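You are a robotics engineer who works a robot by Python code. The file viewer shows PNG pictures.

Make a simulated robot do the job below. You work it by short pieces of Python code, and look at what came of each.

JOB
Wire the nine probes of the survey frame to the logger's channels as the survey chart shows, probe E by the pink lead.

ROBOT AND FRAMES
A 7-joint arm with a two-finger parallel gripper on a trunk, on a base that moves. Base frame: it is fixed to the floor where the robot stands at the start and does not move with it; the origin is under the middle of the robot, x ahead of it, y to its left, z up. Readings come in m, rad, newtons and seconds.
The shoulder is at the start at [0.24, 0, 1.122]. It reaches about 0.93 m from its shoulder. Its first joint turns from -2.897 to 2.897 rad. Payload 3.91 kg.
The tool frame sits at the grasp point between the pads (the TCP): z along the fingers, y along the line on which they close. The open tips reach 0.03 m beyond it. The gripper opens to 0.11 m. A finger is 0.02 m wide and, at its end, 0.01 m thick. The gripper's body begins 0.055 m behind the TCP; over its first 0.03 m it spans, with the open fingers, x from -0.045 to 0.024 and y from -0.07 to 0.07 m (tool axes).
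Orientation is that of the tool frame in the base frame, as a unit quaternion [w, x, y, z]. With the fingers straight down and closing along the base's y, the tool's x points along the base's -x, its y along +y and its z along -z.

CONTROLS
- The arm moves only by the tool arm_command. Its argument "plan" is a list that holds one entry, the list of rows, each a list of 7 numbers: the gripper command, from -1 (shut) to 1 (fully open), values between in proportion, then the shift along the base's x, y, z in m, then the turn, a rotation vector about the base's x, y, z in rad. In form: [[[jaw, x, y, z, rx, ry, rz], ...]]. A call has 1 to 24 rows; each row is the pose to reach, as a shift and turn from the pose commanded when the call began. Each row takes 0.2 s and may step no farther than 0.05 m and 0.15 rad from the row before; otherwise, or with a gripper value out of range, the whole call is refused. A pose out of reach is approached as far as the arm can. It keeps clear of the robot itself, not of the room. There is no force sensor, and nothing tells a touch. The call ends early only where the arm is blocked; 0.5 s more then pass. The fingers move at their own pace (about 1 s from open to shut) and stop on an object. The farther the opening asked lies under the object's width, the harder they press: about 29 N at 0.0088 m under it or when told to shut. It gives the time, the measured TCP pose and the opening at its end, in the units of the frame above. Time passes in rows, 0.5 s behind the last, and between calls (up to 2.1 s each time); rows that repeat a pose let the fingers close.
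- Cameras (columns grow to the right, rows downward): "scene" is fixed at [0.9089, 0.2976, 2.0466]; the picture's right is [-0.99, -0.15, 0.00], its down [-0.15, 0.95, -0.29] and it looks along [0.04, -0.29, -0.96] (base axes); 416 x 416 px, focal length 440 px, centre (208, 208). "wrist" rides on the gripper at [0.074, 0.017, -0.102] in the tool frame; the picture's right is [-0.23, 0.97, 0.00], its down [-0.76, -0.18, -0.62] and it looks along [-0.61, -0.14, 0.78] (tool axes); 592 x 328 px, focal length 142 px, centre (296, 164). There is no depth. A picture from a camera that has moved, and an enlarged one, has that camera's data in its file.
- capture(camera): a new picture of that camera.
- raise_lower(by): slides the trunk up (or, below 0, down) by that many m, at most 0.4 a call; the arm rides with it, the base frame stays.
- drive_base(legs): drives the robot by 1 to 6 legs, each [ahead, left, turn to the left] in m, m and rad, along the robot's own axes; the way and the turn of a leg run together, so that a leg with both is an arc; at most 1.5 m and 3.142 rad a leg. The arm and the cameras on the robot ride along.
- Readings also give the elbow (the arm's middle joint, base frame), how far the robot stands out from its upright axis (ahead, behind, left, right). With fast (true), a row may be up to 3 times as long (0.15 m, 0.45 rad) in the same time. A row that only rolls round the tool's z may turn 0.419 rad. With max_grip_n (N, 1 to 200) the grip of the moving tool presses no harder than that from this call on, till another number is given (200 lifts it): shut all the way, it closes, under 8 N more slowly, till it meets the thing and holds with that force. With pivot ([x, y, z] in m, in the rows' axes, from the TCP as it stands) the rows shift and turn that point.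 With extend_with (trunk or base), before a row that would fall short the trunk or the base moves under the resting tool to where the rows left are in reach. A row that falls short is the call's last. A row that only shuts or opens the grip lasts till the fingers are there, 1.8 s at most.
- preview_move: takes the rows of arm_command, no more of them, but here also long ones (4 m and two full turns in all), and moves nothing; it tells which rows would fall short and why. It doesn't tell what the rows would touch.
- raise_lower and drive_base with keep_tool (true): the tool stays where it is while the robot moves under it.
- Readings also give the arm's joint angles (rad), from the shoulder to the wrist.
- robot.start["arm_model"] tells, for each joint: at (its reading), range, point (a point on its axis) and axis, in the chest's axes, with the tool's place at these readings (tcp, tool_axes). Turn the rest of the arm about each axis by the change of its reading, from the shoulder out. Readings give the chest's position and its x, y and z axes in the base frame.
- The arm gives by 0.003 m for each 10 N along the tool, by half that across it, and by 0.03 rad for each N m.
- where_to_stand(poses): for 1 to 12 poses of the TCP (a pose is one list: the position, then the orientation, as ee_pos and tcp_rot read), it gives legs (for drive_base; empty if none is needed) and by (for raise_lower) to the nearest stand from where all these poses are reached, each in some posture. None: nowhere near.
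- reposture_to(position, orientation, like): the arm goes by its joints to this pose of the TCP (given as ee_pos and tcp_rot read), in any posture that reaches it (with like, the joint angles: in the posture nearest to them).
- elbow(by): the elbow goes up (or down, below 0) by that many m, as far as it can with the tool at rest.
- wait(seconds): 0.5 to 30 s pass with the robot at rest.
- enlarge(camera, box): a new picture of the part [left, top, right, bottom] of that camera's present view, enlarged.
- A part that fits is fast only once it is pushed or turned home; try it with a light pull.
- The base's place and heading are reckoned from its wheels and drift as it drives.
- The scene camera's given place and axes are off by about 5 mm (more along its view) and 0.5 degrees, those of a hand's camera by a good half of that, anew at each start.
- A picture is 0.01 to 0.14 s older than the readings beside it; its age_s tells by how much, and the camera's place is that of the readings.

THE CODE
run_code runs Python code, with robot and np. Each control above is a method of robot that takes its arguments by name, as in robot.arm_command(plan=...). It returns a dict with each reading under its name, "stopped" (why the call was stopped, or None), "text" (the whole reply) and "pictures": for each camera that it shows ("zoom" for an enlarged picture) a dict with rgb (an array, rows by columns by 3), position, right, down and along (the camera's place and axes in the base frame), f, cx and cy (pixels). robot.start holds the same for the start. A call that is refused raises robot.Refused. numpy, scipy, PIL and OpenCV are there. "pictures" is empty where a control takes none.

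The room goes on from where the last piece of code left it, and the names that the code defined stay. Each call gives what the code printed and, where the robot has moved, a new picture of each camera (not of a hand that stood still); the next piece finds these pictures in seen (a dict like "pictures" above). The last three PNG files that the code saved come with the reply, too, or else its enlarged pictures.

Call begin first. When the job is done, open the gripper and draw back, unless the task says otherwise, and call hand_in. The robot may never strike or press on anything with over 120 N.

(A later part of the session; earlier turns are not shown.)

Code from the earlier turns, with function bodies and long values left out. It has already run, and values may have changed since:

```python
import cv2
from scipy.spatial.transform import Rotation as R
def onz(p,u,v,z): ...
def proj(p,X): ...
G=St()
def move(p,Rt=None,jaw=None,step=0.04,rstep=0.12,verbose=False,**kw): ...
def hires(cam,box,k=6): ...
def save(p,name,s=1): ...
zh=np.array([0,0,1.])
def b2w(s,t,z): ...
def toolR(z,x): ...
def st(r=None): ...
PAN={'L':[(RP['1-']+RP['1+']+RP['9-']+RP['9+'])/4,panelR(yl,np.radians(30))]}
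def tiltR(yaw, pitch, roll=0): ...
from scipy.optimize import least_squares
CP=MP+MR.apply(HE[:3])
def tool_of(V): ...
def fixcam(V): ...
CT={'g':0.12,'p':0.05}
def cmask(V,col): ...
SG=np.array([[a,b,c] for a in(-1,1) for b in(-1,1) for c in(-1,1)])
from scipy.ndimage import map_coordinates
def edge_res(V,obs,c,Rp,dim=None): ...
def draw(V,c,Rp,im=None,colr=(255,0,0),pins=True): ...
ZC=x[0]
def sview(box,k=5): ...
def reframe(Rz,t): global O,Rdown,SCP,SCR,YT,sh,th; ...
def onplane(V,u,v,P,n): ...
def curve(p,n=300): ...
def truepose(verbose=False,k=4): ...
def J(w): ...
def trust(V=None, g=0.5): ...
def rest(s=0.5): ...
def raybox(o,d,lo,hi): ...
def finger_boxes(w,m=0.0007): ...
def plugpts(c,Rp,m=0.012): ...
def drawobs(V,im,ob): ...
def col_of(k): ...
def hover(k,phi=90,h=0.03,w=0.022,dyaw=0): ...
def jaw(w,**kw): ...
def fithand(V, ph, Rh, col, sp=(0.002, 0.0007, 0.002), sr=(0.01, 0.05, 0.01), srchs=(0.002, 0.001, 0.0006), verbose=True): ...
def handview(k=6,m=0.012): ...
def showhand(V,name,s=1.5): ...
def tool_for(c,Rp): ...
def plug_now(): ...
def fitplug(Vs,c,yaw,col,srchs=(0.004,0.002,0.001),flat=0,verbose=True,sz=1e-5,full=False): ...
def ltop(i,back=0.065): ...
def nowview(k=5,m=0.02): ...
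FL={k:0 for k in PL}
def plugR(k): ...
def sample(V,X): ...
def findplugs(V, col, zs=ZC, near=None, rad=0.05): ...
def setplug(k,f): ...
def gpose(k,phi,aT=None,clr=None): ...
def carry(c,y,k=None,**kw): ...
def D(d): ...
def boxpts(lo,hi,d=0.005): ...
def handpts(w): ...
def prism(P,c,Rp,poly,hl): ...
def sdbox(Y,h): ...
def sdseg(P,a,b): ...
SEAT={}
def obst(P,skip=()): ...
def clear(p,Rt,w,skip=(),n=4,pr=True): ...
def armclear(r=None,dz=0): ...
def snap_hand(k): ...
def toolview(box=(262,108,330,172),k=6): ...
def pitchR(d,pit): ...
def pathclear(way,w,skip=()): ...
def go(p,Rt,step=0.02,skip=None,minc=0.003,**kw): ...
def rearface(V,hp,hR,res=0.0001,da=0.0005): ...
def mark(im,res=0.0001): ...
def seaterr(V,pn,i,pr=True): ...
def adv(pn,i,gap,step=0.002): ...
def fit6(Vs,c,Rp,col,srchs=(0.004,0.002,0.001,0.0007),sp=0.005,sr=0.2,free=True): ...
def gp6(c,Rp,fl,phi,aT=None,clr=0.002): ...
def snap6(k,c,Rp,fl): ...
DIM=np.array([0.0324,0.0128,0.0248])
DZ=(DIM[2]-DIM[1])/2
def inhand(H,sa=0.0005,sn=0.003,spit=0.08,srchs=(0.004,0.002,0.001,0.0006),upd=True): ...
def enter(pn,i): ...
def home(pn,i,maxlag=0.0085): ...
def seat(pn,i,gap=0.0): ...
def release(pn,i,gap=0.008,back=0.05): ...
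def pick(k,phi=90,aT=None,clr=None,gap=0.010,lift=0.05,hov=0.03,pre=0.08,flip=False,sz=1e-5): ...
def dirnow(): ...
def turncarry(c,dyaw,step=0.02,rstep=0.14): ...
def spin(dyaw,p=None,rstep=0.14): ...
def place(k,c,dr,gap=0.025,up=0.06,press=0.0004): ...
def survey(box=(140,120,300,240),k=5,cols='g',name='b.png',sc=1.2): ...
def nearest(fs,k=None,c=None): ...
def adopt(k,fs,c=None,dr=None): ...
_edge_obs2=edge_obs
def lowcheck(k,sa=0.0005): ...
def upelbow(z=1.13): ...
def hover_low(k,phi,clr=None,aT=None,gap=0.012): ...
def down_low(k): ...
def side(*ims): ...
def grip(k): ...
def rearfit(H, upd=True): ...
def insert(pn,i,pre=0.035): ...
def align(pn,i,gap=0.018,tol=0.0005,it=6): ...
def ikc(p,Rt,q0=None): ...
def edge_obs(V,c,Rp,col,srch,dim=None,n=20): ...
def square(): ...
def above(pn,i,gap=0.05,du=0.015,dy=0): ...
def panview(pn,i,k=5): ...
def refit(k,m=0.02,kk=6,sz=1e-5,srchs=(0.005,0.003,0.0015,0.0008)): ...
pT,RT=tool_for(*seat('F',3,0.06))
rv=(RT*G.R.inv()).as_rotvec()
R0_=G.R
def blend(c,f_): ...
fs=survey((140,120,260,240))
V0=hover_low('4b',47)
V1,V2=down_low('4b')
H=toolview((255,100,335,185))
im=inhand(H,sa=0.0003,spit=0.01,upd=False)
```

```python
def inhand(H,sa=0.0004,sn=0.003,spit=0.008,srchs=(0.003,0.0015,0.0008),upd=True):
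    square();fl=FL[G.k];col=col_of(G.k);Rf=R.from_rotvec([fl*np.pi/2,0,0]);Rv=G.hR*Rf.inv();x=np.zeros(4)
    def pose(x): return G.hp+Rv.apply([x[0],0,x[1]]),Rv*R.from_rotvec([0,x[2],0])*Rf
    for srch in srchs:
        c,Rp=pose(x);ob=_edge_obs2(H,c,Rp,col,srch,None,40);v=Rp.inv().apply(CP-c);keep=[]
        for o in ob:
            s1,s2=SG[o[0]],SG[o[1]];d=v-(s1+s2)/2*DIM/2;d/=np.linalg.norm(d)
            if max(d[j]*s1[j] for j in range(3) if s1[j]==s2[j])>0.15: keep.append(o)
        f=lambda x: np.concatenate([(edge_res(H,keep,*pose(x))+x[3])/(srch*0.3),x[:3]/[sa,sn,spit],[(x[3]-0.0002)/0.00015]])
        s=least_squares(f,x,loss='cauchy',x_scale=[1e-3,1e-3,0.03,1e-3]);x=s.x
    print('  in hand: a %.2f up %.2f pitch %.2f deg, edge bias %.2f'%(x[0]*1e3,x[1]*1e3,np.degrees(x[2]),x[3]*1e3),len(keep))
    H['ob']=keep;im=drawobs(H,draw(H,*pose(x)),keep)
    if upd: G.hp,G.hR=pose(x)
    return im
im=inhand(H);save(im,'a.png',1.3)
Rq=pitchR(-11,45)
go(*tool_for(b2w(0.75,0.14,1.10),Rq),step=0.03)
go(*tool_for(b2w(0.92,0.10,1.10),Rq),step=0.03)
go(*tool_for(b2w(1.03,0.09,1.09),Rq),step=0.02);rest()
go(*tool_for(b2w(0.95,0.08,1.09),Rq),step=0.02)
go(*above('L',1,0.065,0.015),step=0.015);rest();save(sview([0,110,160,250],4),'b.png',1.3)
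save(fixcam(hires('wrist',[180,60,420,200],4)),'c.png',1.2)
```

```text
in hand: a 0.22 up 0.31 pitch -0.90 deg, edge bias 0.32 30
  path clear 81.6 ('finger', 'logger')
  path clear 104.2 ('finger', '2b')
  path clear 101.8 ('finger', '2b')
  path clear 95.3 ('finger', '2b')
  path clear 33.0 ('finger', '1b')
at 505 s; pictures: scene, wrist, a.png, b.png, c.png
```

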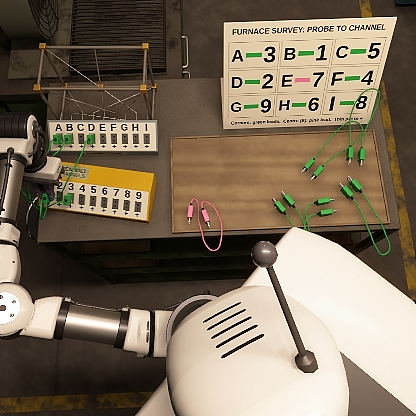

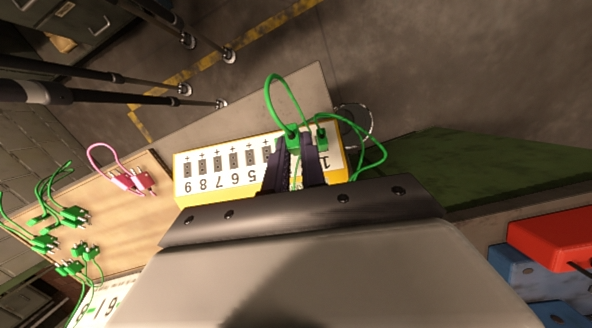

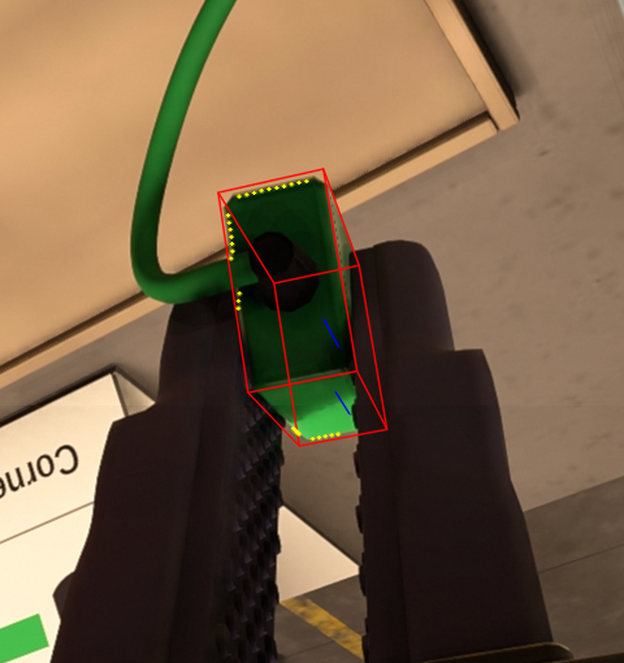

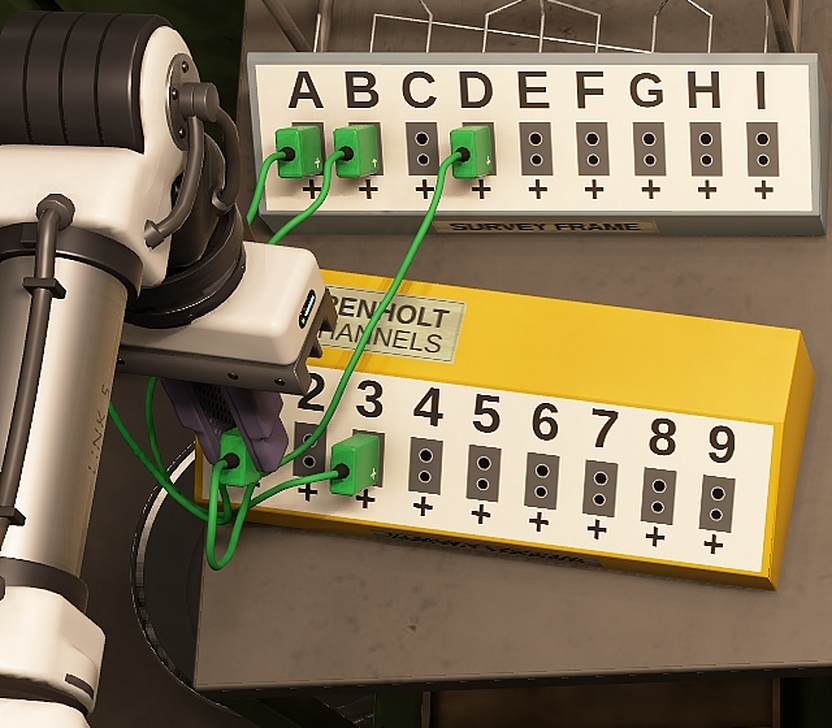

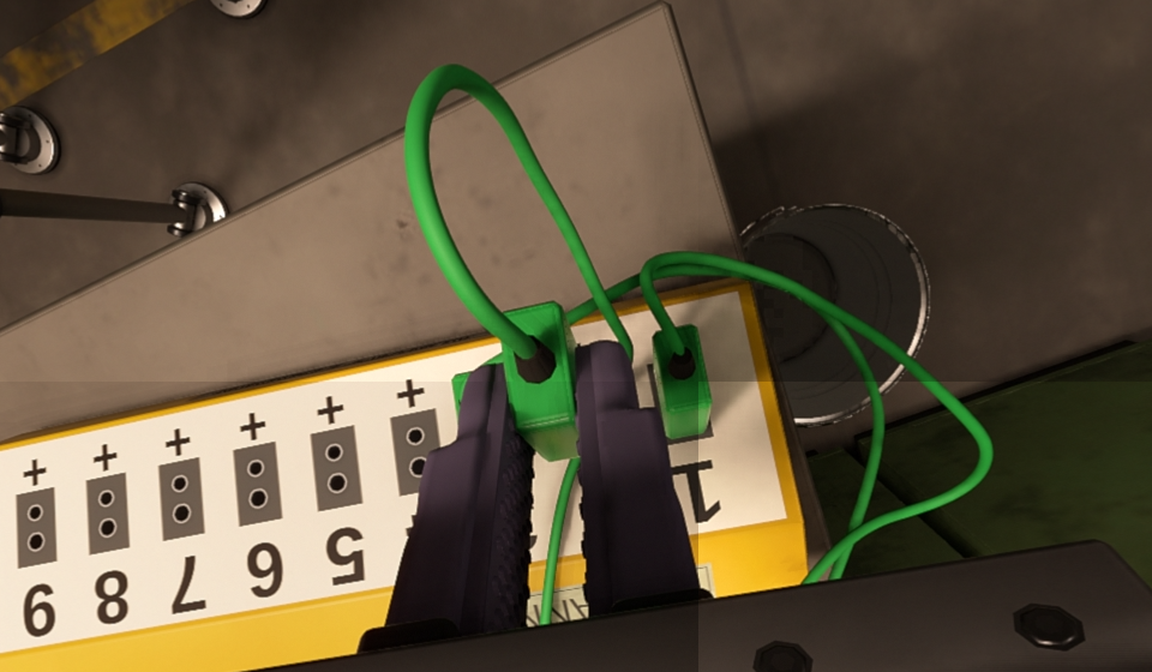

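```python
go(*tool_for(b2w(0.93,0.13,1.14),Rq),step=0.02)
go(*tool_for(b2w(1.05,0.17,1.12),Rq),step=0.02);rest();Sa=sview([0,110,130,250],4)
go(*tool_for(b2w(1.06,0.10,1.02),Rq),step=0.02)
go(*tool_for(b2w(1.02,0.02,1.01),Rq),step=0.02);rest();Sb=sview([0,110,130,250],4)
save(side(Sa['rgb'],Sb['rgb']),'a.png',1.3);save(fixcam(hires('wrist',[120,60,400,215],4)),'c.png',1.2)
```

```text
path clear 47.8 ('finger', '2b')
  path clear 143.9 ('finger', '2b')
  path clear 117.3 ('finger', 'logger')
  path clear 102.3 ('finger', '2b')
at 514 s; pictures: scene, wrist, a.png, c.png
```

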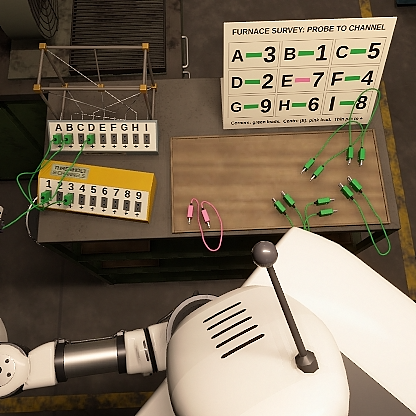

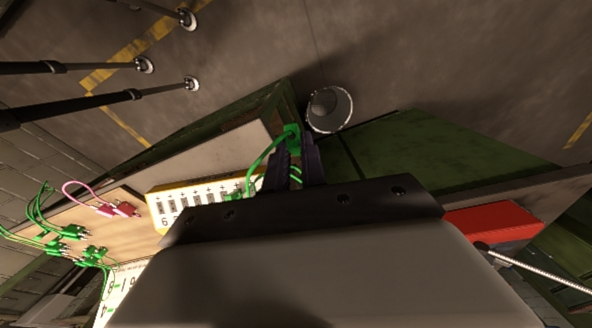

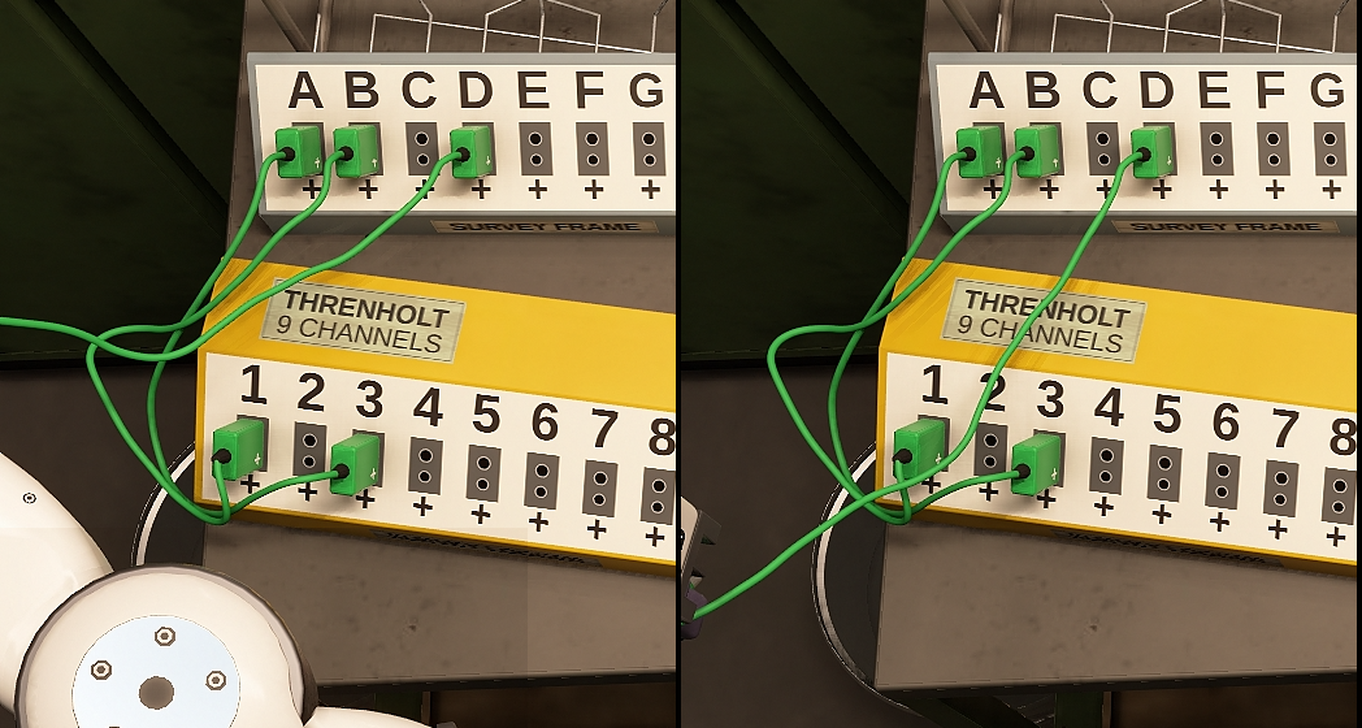

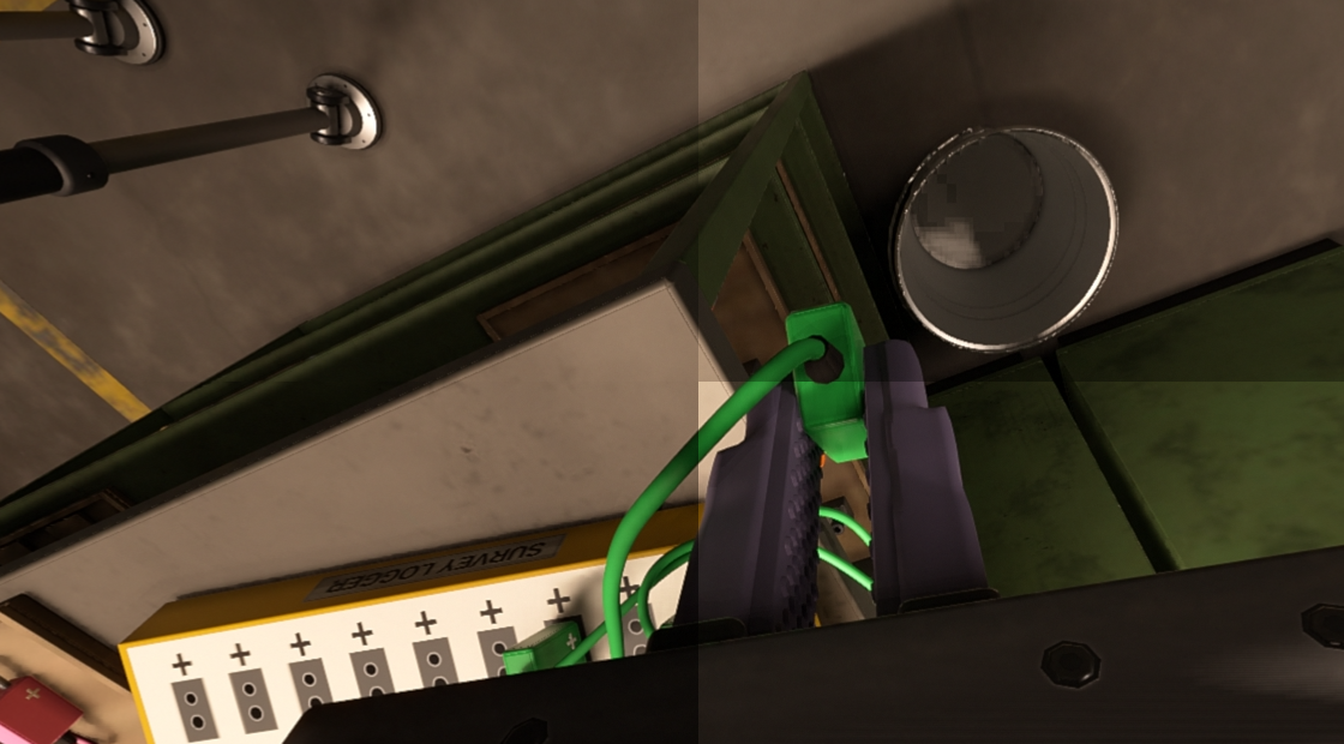

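```python
go(*tool_for(b2w(0.98,0.06,1.11),Rq),step=0.025)
go(*tool_for(b2w(0.72,0.05,1.12),Rq),step=0.03)
go(*tool_for(b2w(0.64,0.13,1.06),Rq),step=0.025);rest()
go(*tool_for(b2w(0.76,0.15,1.045),Rq),step=0.02)
go(*above('L',1,0.055,0.025,0),step=0.015);rest();save(sview([0,110,160,250],4),'b.png',1.3)
save(fixcam(hires('wrist',[180,40,420,200],4)),'c.png',1.2)
```

```text
path clear 99.3 ('finger', '2b')
  path clear 120.4 ('finger', '2b')
  path clear 80.8 ('finger', 'logger')
  path clear 65.8 ('finger', 'logger')
  path clear 32.9 ('finger', '1b')
at 525 s; pictures: scene, wrist, b.png, c.png
```

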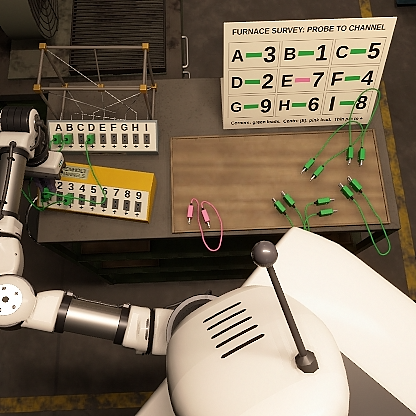

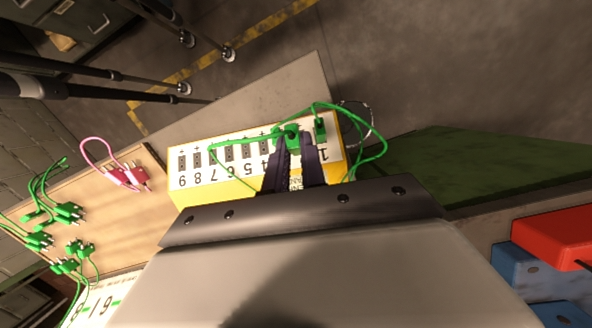

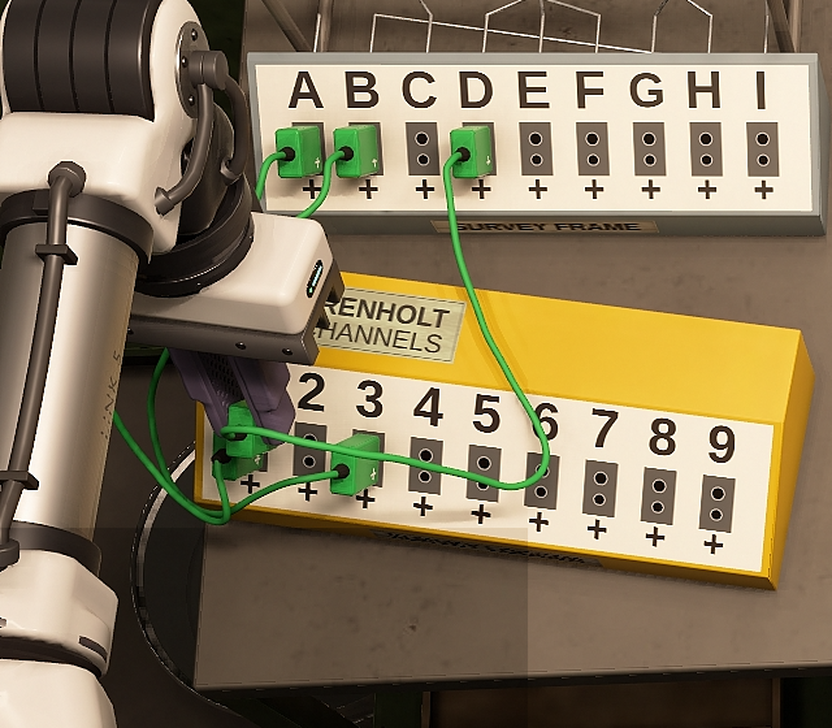

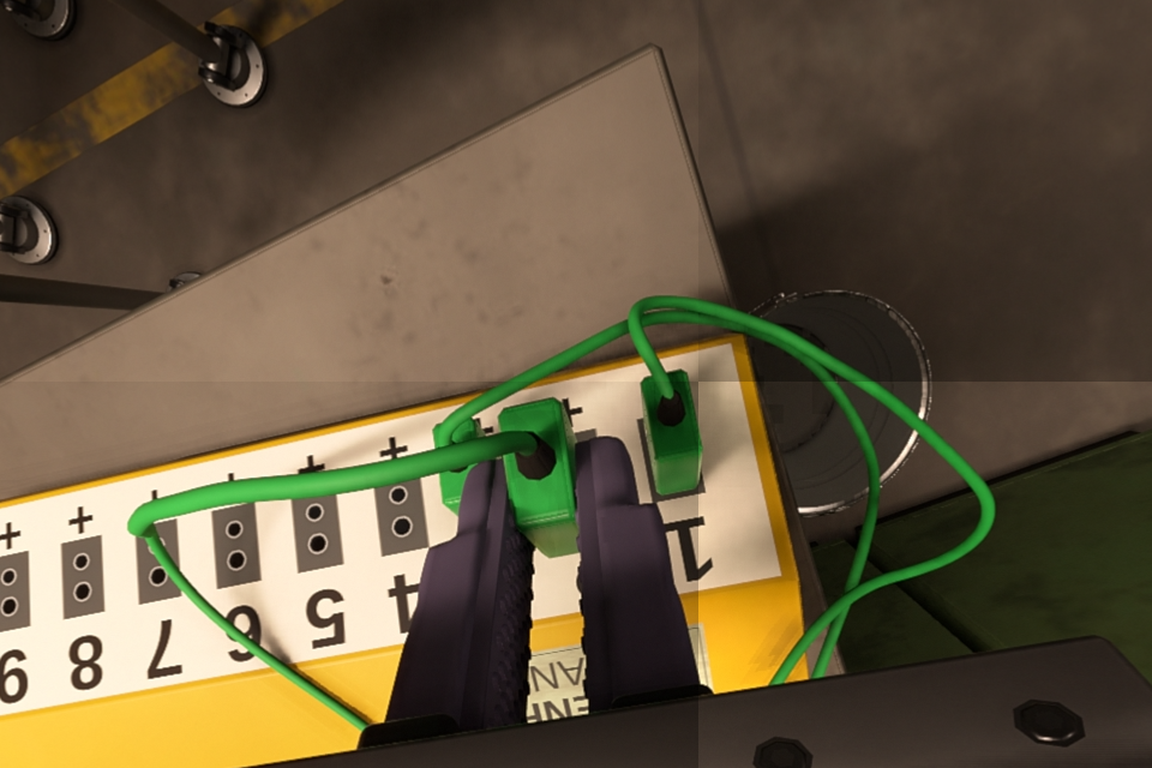

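```python
H=toolview((255,100,335,185));im=inhand(H,spit=0.006);save(im,'a.png',1.3)
V=panview('L',1);seaterr(V,'L',1);trust(V,1.0)
go(*above('L',1,0.036,0.006),step=0.008)
print(insert('L',1,pre=0.027))
save(sview([20,160,120,240],6),'b.png',1.5)
```

```text
in hand: a -0.18 up 0.01 pitch 1.35 deg, edge bias 0.05 25
  gap 54.66 tip y -0.24 u 25.29 rot [0.08 1.4  0.09] true-cmd [ 0.54 -0.34  1.06] n 17
  path clear 11.1 ('finger', '1b')
  clear [(5.0, 'finger', 'logger'), (7.0, 'finger', '2b'), (7.0, 'finger', '1b')]
  path clear 7.4 ('finger', '2b')
  gap 27.26 tip y -0.58 u -0.63 rot [-0.09 -0.18 -0.13] true-cmd [-0.33 -0.44 -0.78] n 17
  gap 17.78 tip y 0.93 u 0.10 rot [ 0.18 -0.09  0.27] true-cmd [0.18 0.63 0.03] n 18
  gap 16.94 tip y -0.57 u -0.09 rot [ 0.06 -0.15  0.02] true-cmd [ 1.   -0.61 -0.22] n 18
  gap 17.23 tip y -0.58 u -0.04 rot [-0.11 -0.14 -0.2 ] true-cmd [ 0.72 -0.37 -0.16] n 19
  gap 18.66 tip y -0.27 u 0.44 rot [0.14 0.38 0.22] true-cmd [-0.52 -0.51  0.76] n 18
  gap 18.42 tip y -0.41 u 0.25 rot [0.03 0.11 0.03] true-cmd [-0.38 -0.44  0.34] n 17
 cmd 14.0  gap 14.10 tip y 0.12 u -0.65 rot [0.02 0.1  0.05] true-cmd [-0.06  0.07 -0.57] n 18
 cmd 11.5  gap 12.48 tip y 0.02 u -0.03 rot [-0.02  0.25  0.02] true-cmd [-0.89  0.02  0.18] n 19
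 cmd 9.0  gap 10.63 tip y -0.04 u 0.03 rot [0.   0.41 0.05] true-cmd [-1.48 -0.09  0.37] n 18
 cmd 6.0  gap 7.28 tip y -0.16 u -0.01 rot [-0.02  0.42  0.01] true-cmd [-1.12 -0.16  0.34] n 20
 cmd 3.0  gap 6.16 tip y -0.12 u 0.04 rot [-0.    0.62  0.14] true-cmd [-2.92 -0.24  0.56] n 18
 cmd 0.0  gap 3.22 tip y -0.15 u -0.04 rot [0.03 0.56 0.15] true-cmd [-3.01 -0.28  0.44] n 19
 cmd -3.0  gap 0.76 tip y -0.16 u -0.04 rot [-0.02  0.67  0.07] true-cmd [-3.51 -0.22  0.52] n 19
 cmd -4.5  gap 0.88 tip y -0.11 u 0.01 rot [-0.03  0.69  0.09] true-cmd [-5.12 -0.18  0.58] n 19
 cmd 2.4  gap 0.73 tip y -0.16 u -0.01 rot [0.02 0.43 0.05] true-cmd [ 1.81 -0.21  0.35] n 19
  home at 0.88, holds: True
 cmd -3.1  gap 0.74 tip y -0.15 u 0.00 rot [-0.05  0.55  0.06] true-cmd [-3.65 -0.18  0.46] n 19
(np.float64(0.0008758662797701702), np.True_)
at 537 s; pictures: scene, wrist, a.png, c.png, b.png
```

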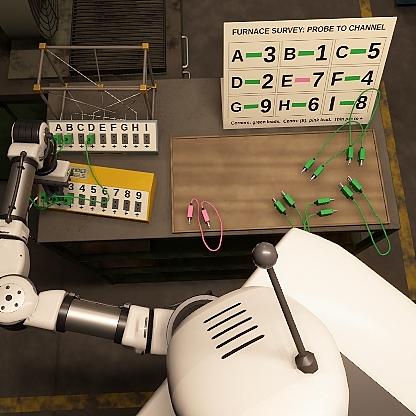

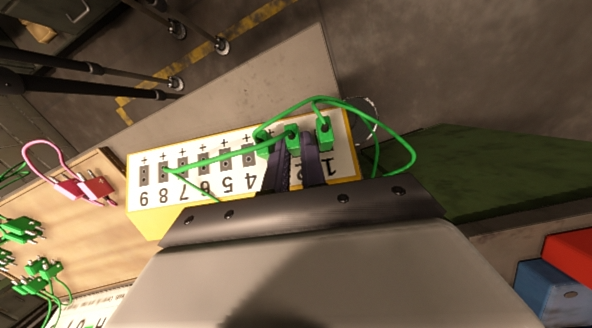

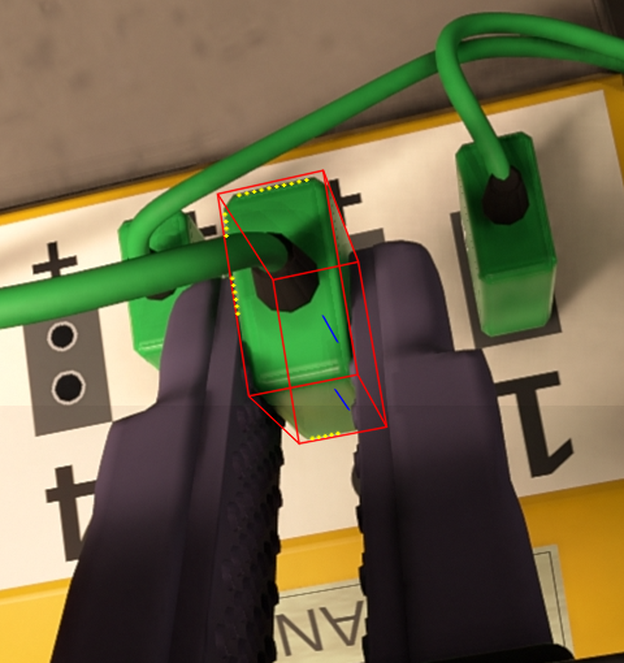

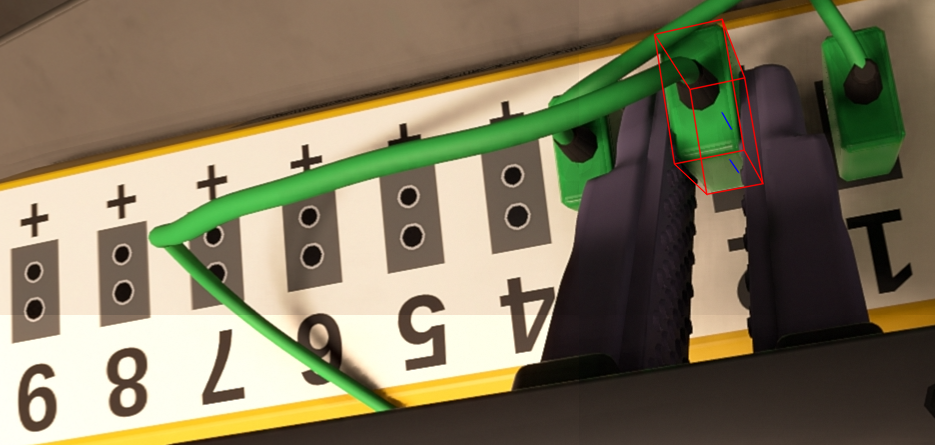

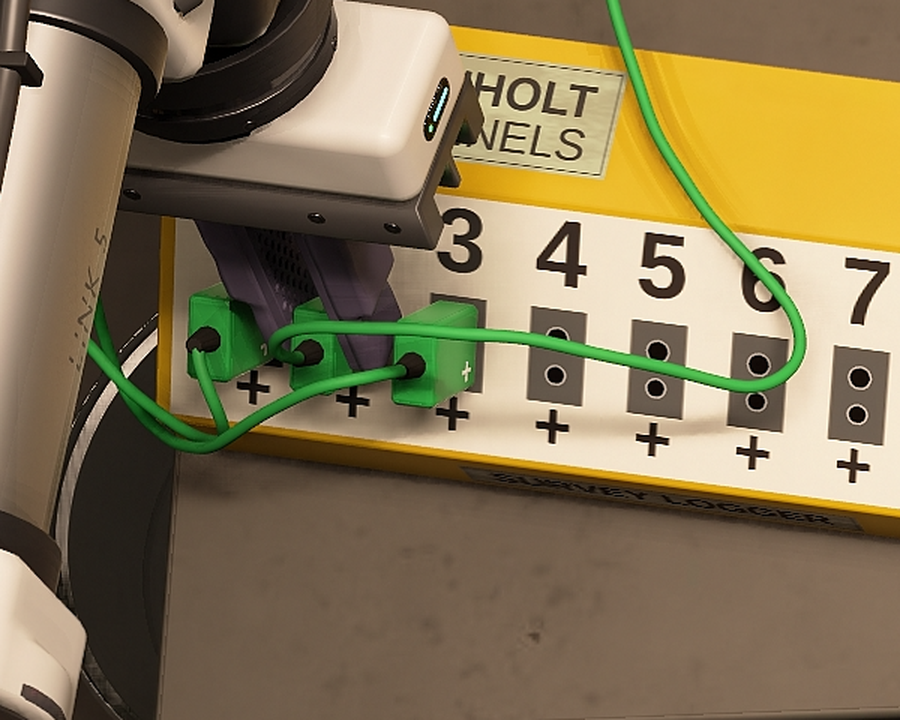

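```python
adv('L',1,-0.0065);move(*tool_for(*seat('L',1,0.0005)),step=0.003)
def release(pn,i,gap=0.007,back=0.06):
    k=G.k;jaw((0.025 if FL[k] else 0.0125)+gap);rest();SEAT[k]=(pn,i)
    d=PAN[pn][1][:,2]*(0.6 if FL[k] else (0.2 if pn=='L' else 1.0))-G.R.apply([0,0,1])*0.4;d/=np.linalg.norm(d)
    go(G.p+d*0.03,G.R,step=0.008,skip=(k,),minc=0.001);go(G.p+d*(back-0.03),G.R,step=0.015,skip=(k,),minc=0.001);trust()
release('L',1,gap=0.006,back=0.07)
def seatfit(Vs,k,pr=True):
    c0,R0=seat(*SEAT[k]);x=np.zeros(4)
    for srch in(0.003,0.0015,0.0008):
        ob=[edge_obs(V,c0+R0.apply(x[:3]),R0,col_of(k),srch) for V in Vs]
        f=lambda x: np.concatenate([(edge_res(V,o,c0+R0.apply(x[:3]),R0)+x[3])/(srch*0.3) for V,o in zip(Vs,ob)]+[x[:3]/[0.004,0.0002,0.0002],[x[3]/0.0001]])
        s=least_squares(f,x,loss='cauchy',x_scale=1e-3);x=s.x
    for V,o in zip(Vs,ob): V['im']=drawobs(V,draw(V,c0+R0.apply(x[:3]),R0,V.get('im')),o)
    if pr: print(k,SEAT[k],'gap %.2f'%(-x[0]*1000),np.round(x[1:]*1000,2),'n',sum(map(len,ob)),'sd %.2f'%(np.sqrt(np.linalg.inv(s.jac.T@s.jac)[0,0])*1000))
    return -x[0]
go(b2w(0.86,0.20,1.10),tiltR(-11,-15),skip=(),step=0.03);rest()
Va=panview('L',1,6)
for k in('2b','4b','1b'): seatfit([Va],k)
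save(Va['im'],'a.png')
go(b2w(0.70,0.17,1.12),tiltR(-11,0),skip=(),step=0.03);rest();Vb=panview('L',3,5);save(Vb,'b.png')
move(b2w(0.52,0.15,1.14),tiltR(0,0));rest();Sc=sview([0,110,170,250],5);save(Sc,'c.png',1.2)
```

```text
cmd -6.5  gap 0.56 tip y -0.23 u -0.07 rot [-0.05  0.65  0.06] true-cmd [-6.81 -0.26  0.48] n 19
  path clear 4.0 ('finger', '1b')
  path clear 18.8 ('finger', '1b')
  path clear 58.7 ('finger', '4b')
2b ('L', 0) gap 0.01 [-0.44  0.01 -0.02] n 28 sd 0.36
4b ('L', 1) gap 0.11 [-0.01  0.01 -0.03] n 33 sd 0.35
1b ('L', 2) gap -0.02 [ 0.14 -0.02  0.01] n 36 sd 0.26
  path clear 93.0 ('body', 'frame')
at 548 s; pictures: scene, wrist, a.png, b.png, c.png
```

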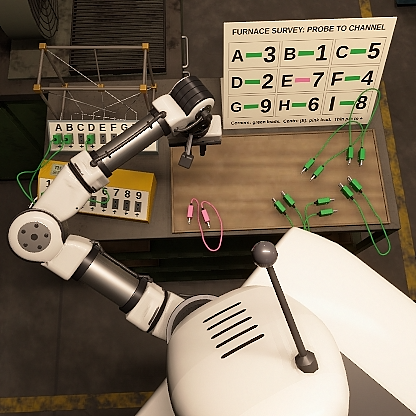

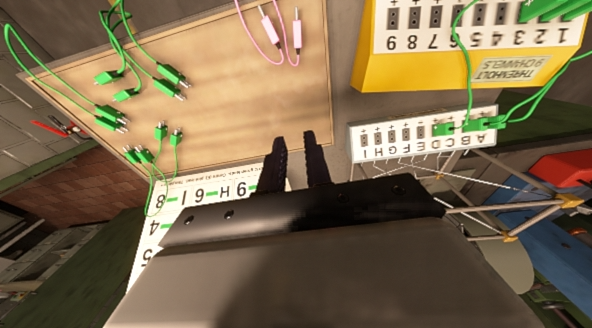

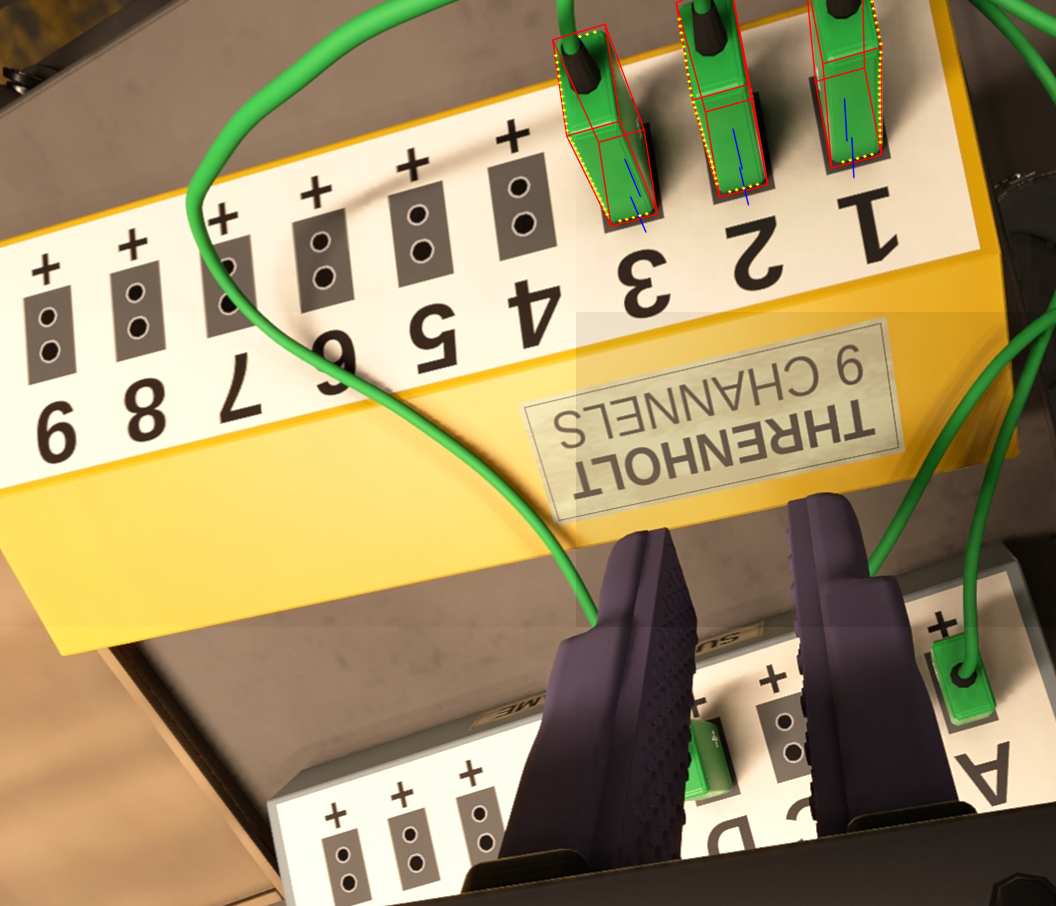

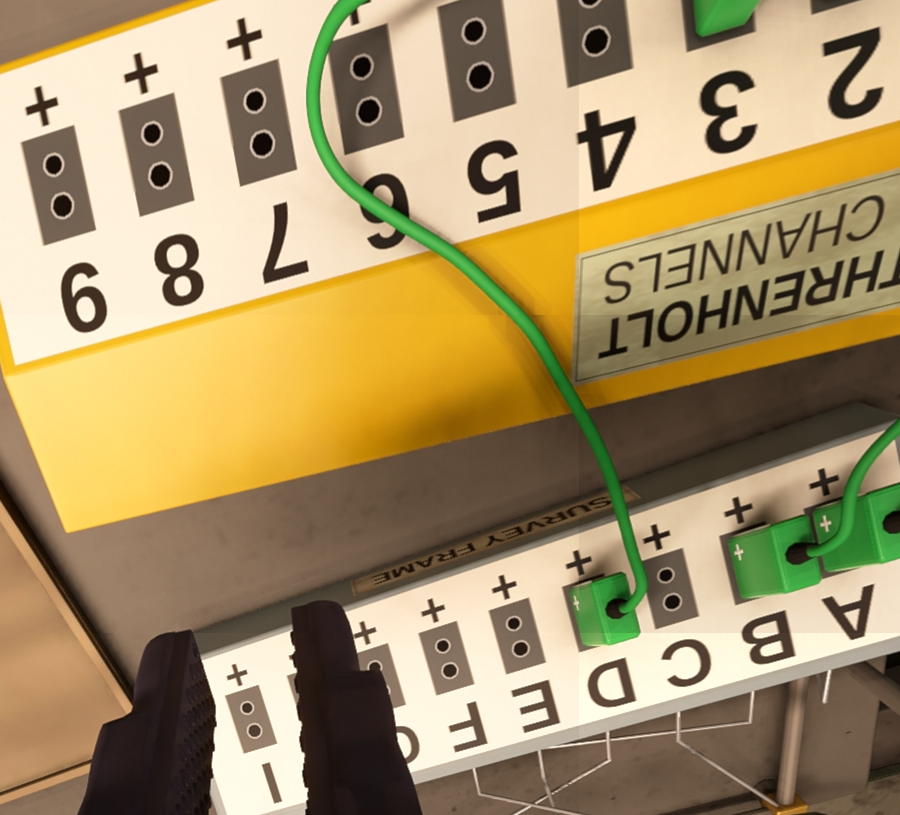

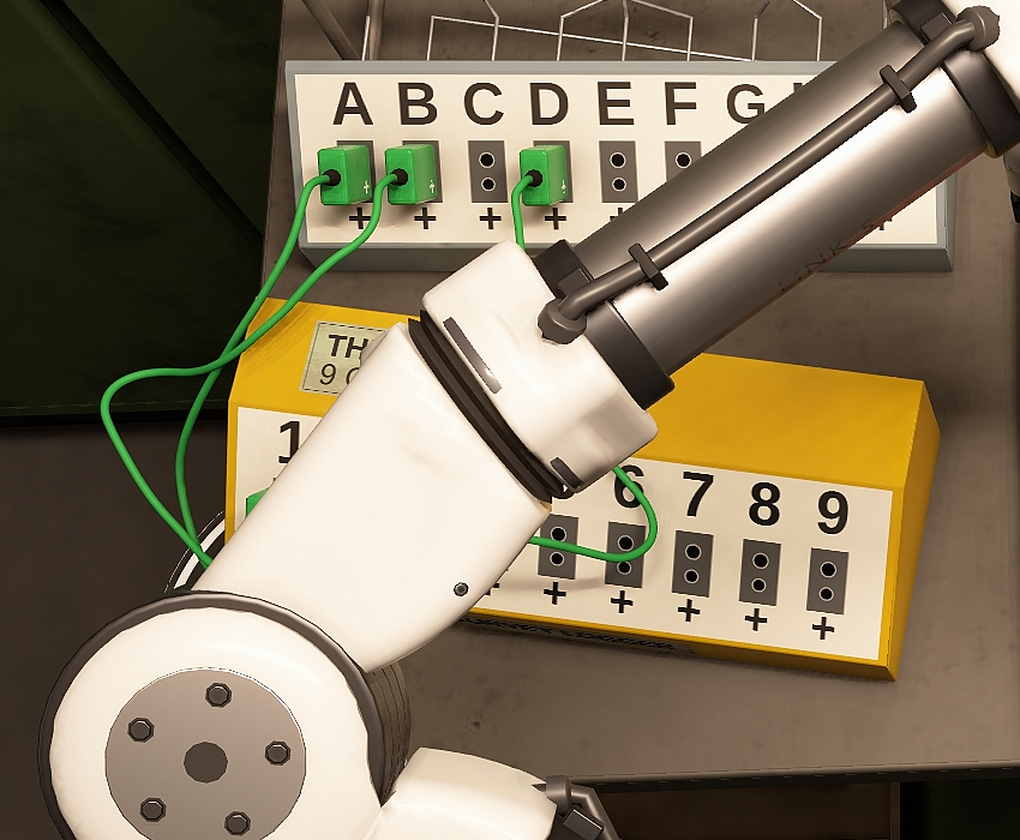

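```python
def cord3d(V,pts,others,col='g',zr=(0.93,1.06)):
    # follow a cord: for points on it in V, find the depth at which the other pictures show cord too
    out=[]
    DT=[cv2.distanceTransform((cmask(W,col)<CT[col]+0.1).astype(np.uint8),cv2.DIST_L2,5)-cv2.distanceTransform((cmask(W,col)>=CT[col]+0.1).astype(np.uint8),cv2.DIST_L2,5) for W in others]
    for u,v in pts:
        X=np.array([onz(V,u,v,z) for z in np.arange(*zr,0.0005)]);sc=np.zeros(len(X))
        for W,d in zip(others,DT):
            uv=proj(W,X);sc+=map_coordinates(d,[uv[:,1],uv[:,0]],order=1,cval=8)
        out.append(X[np.argmin(sc)])
    return np.array(out)
def lrel(X,pn='L'):
    c,Rp=PAN[pn];Y=X-c;return np.stack([Y@Rp[:,0]/0.03+5,Y@np.cross(zh,Rp[:,0]),X[...,2]],-1)
X=cord3d(Va,[(400,8),(300,70),(230,135),(194,205),(225,290),(290,345),(380,397),(470,465),(540,532),(585,600)],[Vb,Sc],zr=(0.96,1.02));print(lrel(X))
```

```text
[[ 4.2301 -0.0381  0.982 ]
 [ 4.8462 -0.0262  1.002 ]
 [ 5.3154 -0.0156  1.0135]
 [ 6.2739 -0.0119  0.9885]
 [ 6.5449  0.0048  0.977 ]
 [ 6.2622  0.0204  0.972 ]
 [ 5.6108  0.0383  0.9725]
 [ 4.8667  0.0602  0.982 ]
 [ 4.4269  0.0817  0.982 ]
 [ 4.1277  0.1014  0.989 ]]
at 548 s; pictures: none, as the robot has not moved
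```

```python
def onpanel(pn,e,u,h,Rt):
    c,Rp=PAN[pn];return c+Rp@[(e-5)*0.03,u,h]-Rt.apply([0,0,0.03])
Rn=toolR(-PAN['L'][1][:,2],-PAN['L'][1][:,1]);G.k=None
move(b2w(0.70,0.12,1.10),tiltR(-11,10),jaw=-1)
go(onpanel('L',7.8,0.029,0.03,Rn),Rn,skip=());rest();V=panview('L',6);trust(V,1.0);print(V['n'])
go(onpanel('L',7.8,0.029,0.0025,Rn),Rn,skip=(),step=0.008,minc=0.001);rest();V=panview('L',6);p,Rt=tool_of(V);print(PAN['L'][1].T@(p-G.p)*1000);trust(V,1.0)
go(onpanel('L',4.2,0.029,0.0025,Rn),Rn,skip=(),step=0.008,minc=0.001);rest();V=panview('L',6);p,Rt=tool_of(V);print(PAN['L'][1].T@(p-G.p)*1000);trust(V,1.0)
save(fixcam(hires('wrist',[180,40,420,200],4)),'a.png',1.2)
go(onpanel('L',0.8,0.029,0.003,Rn),Rn,skip=(),step=0.008,minc=0.001);rest()
save(sview([0,110,160,250],4),'b.png',1.3);save(fixcam(hires('wrist',[180,40,420,200],4)),'c.png',1.2)
```

```text
path clear 29.9 ('finger', 'logger')
33
  path clear 2.4 ('finger', 'logger')
[ 0.4999 -1.3587  0.6734]
  path clear 2.5 ('finger', 'logger')
[ 1.1617  0.081  -1.065 ]
  path clear 1.5 ('finger', 'logger')
at 560 s; pictures: scene, wrist, a.png, b.png, c.png
```

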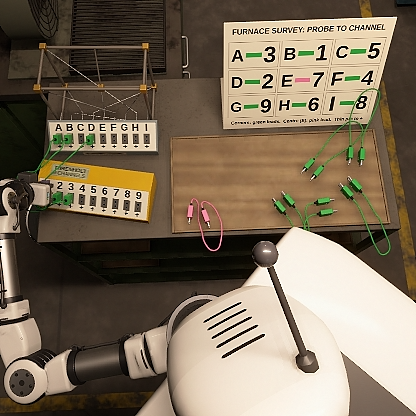

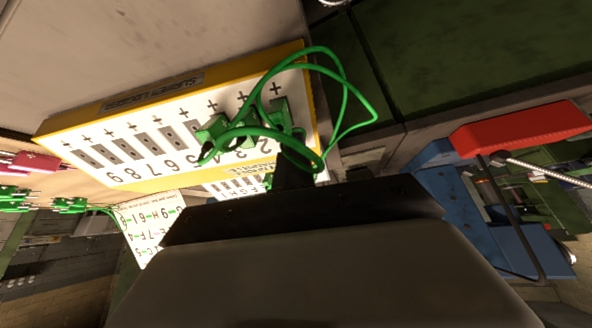

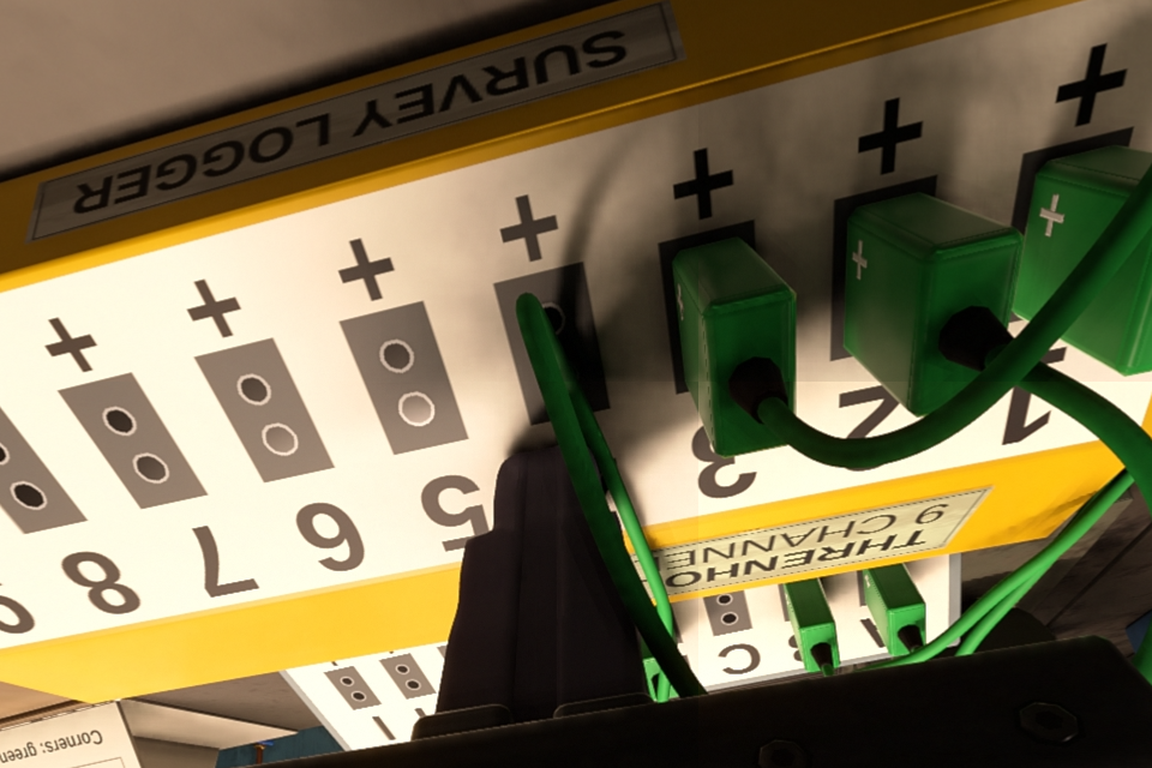

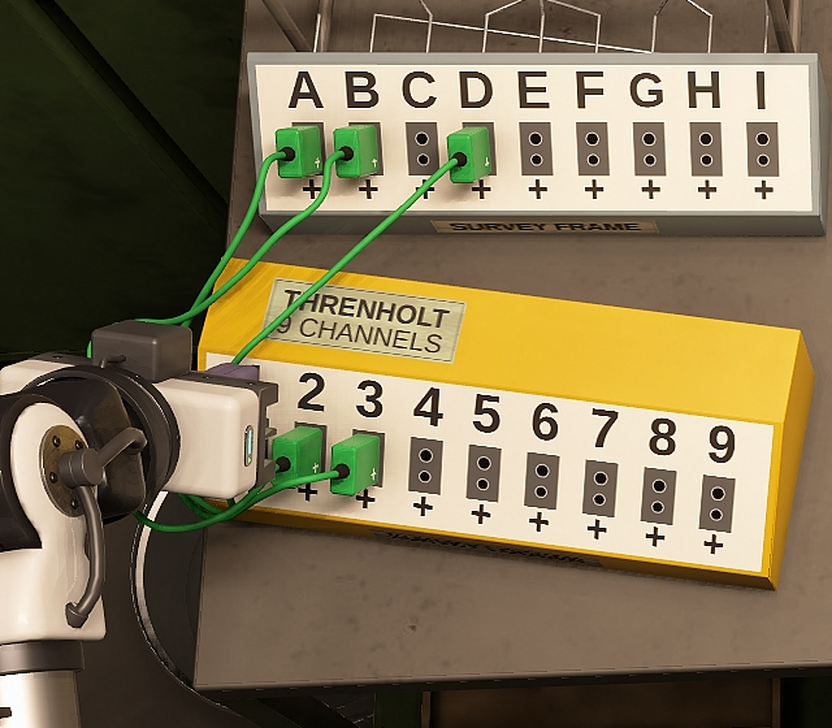

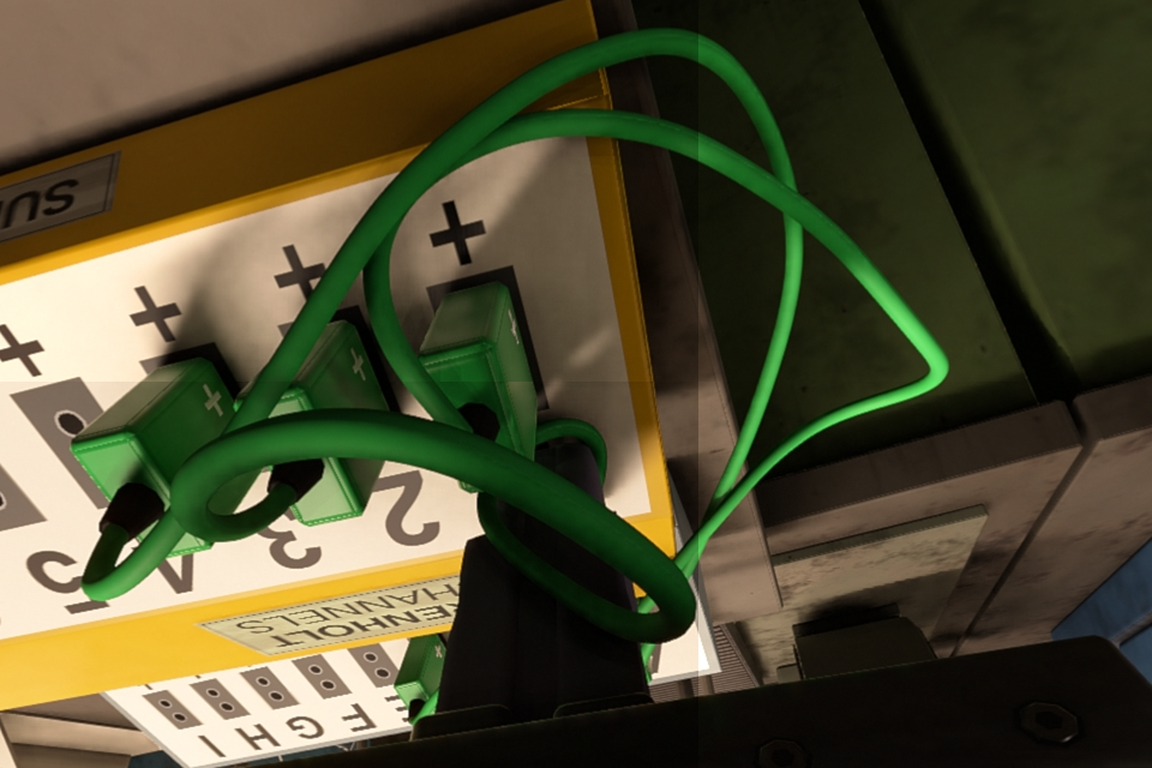

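```python
import inspect
print(st())
```

```text
tcp b [0.9198 0.1315 0.9963] elbow b [ 0.8756 -0.3173  1.1029] q [-1.028, 1.37, 1.395, 1.772, -1.566, -1.272, 0.307] w 0.0003 chest z 1.1694
None
at 560 s; pictures: none, as the robot has not moved
```

```python
V=sview((110,90,320,260),5);save(V,'a.png')
w=robot.capture(camera='wrist')['pictures']['wrist'];save(w,'b.png',2)
print(DIM,DZ,PAN)
```

```text
[0.0324 0.0128 0.0248] 0.005999999999999999 {'L': [array([ 1.2538, -0.0064,  0.9524]), array([[-1.    ,  0.004 , -0.0033],
       [-0.0051, -0.866 ,  0.5   ],
       [-0.0009,  0.5   ,  0.866 ]])], 'F': [array([ 1.2651, -0.1865,  0.9524]), array([[-0.9904,  0.119 , -0.0699],
       [-0.138 , -0.8574,  0.4958],
       [-0.0009,  0.5007,  0.8656]])]}
at 560 s; pictures: a.png, b.png
```

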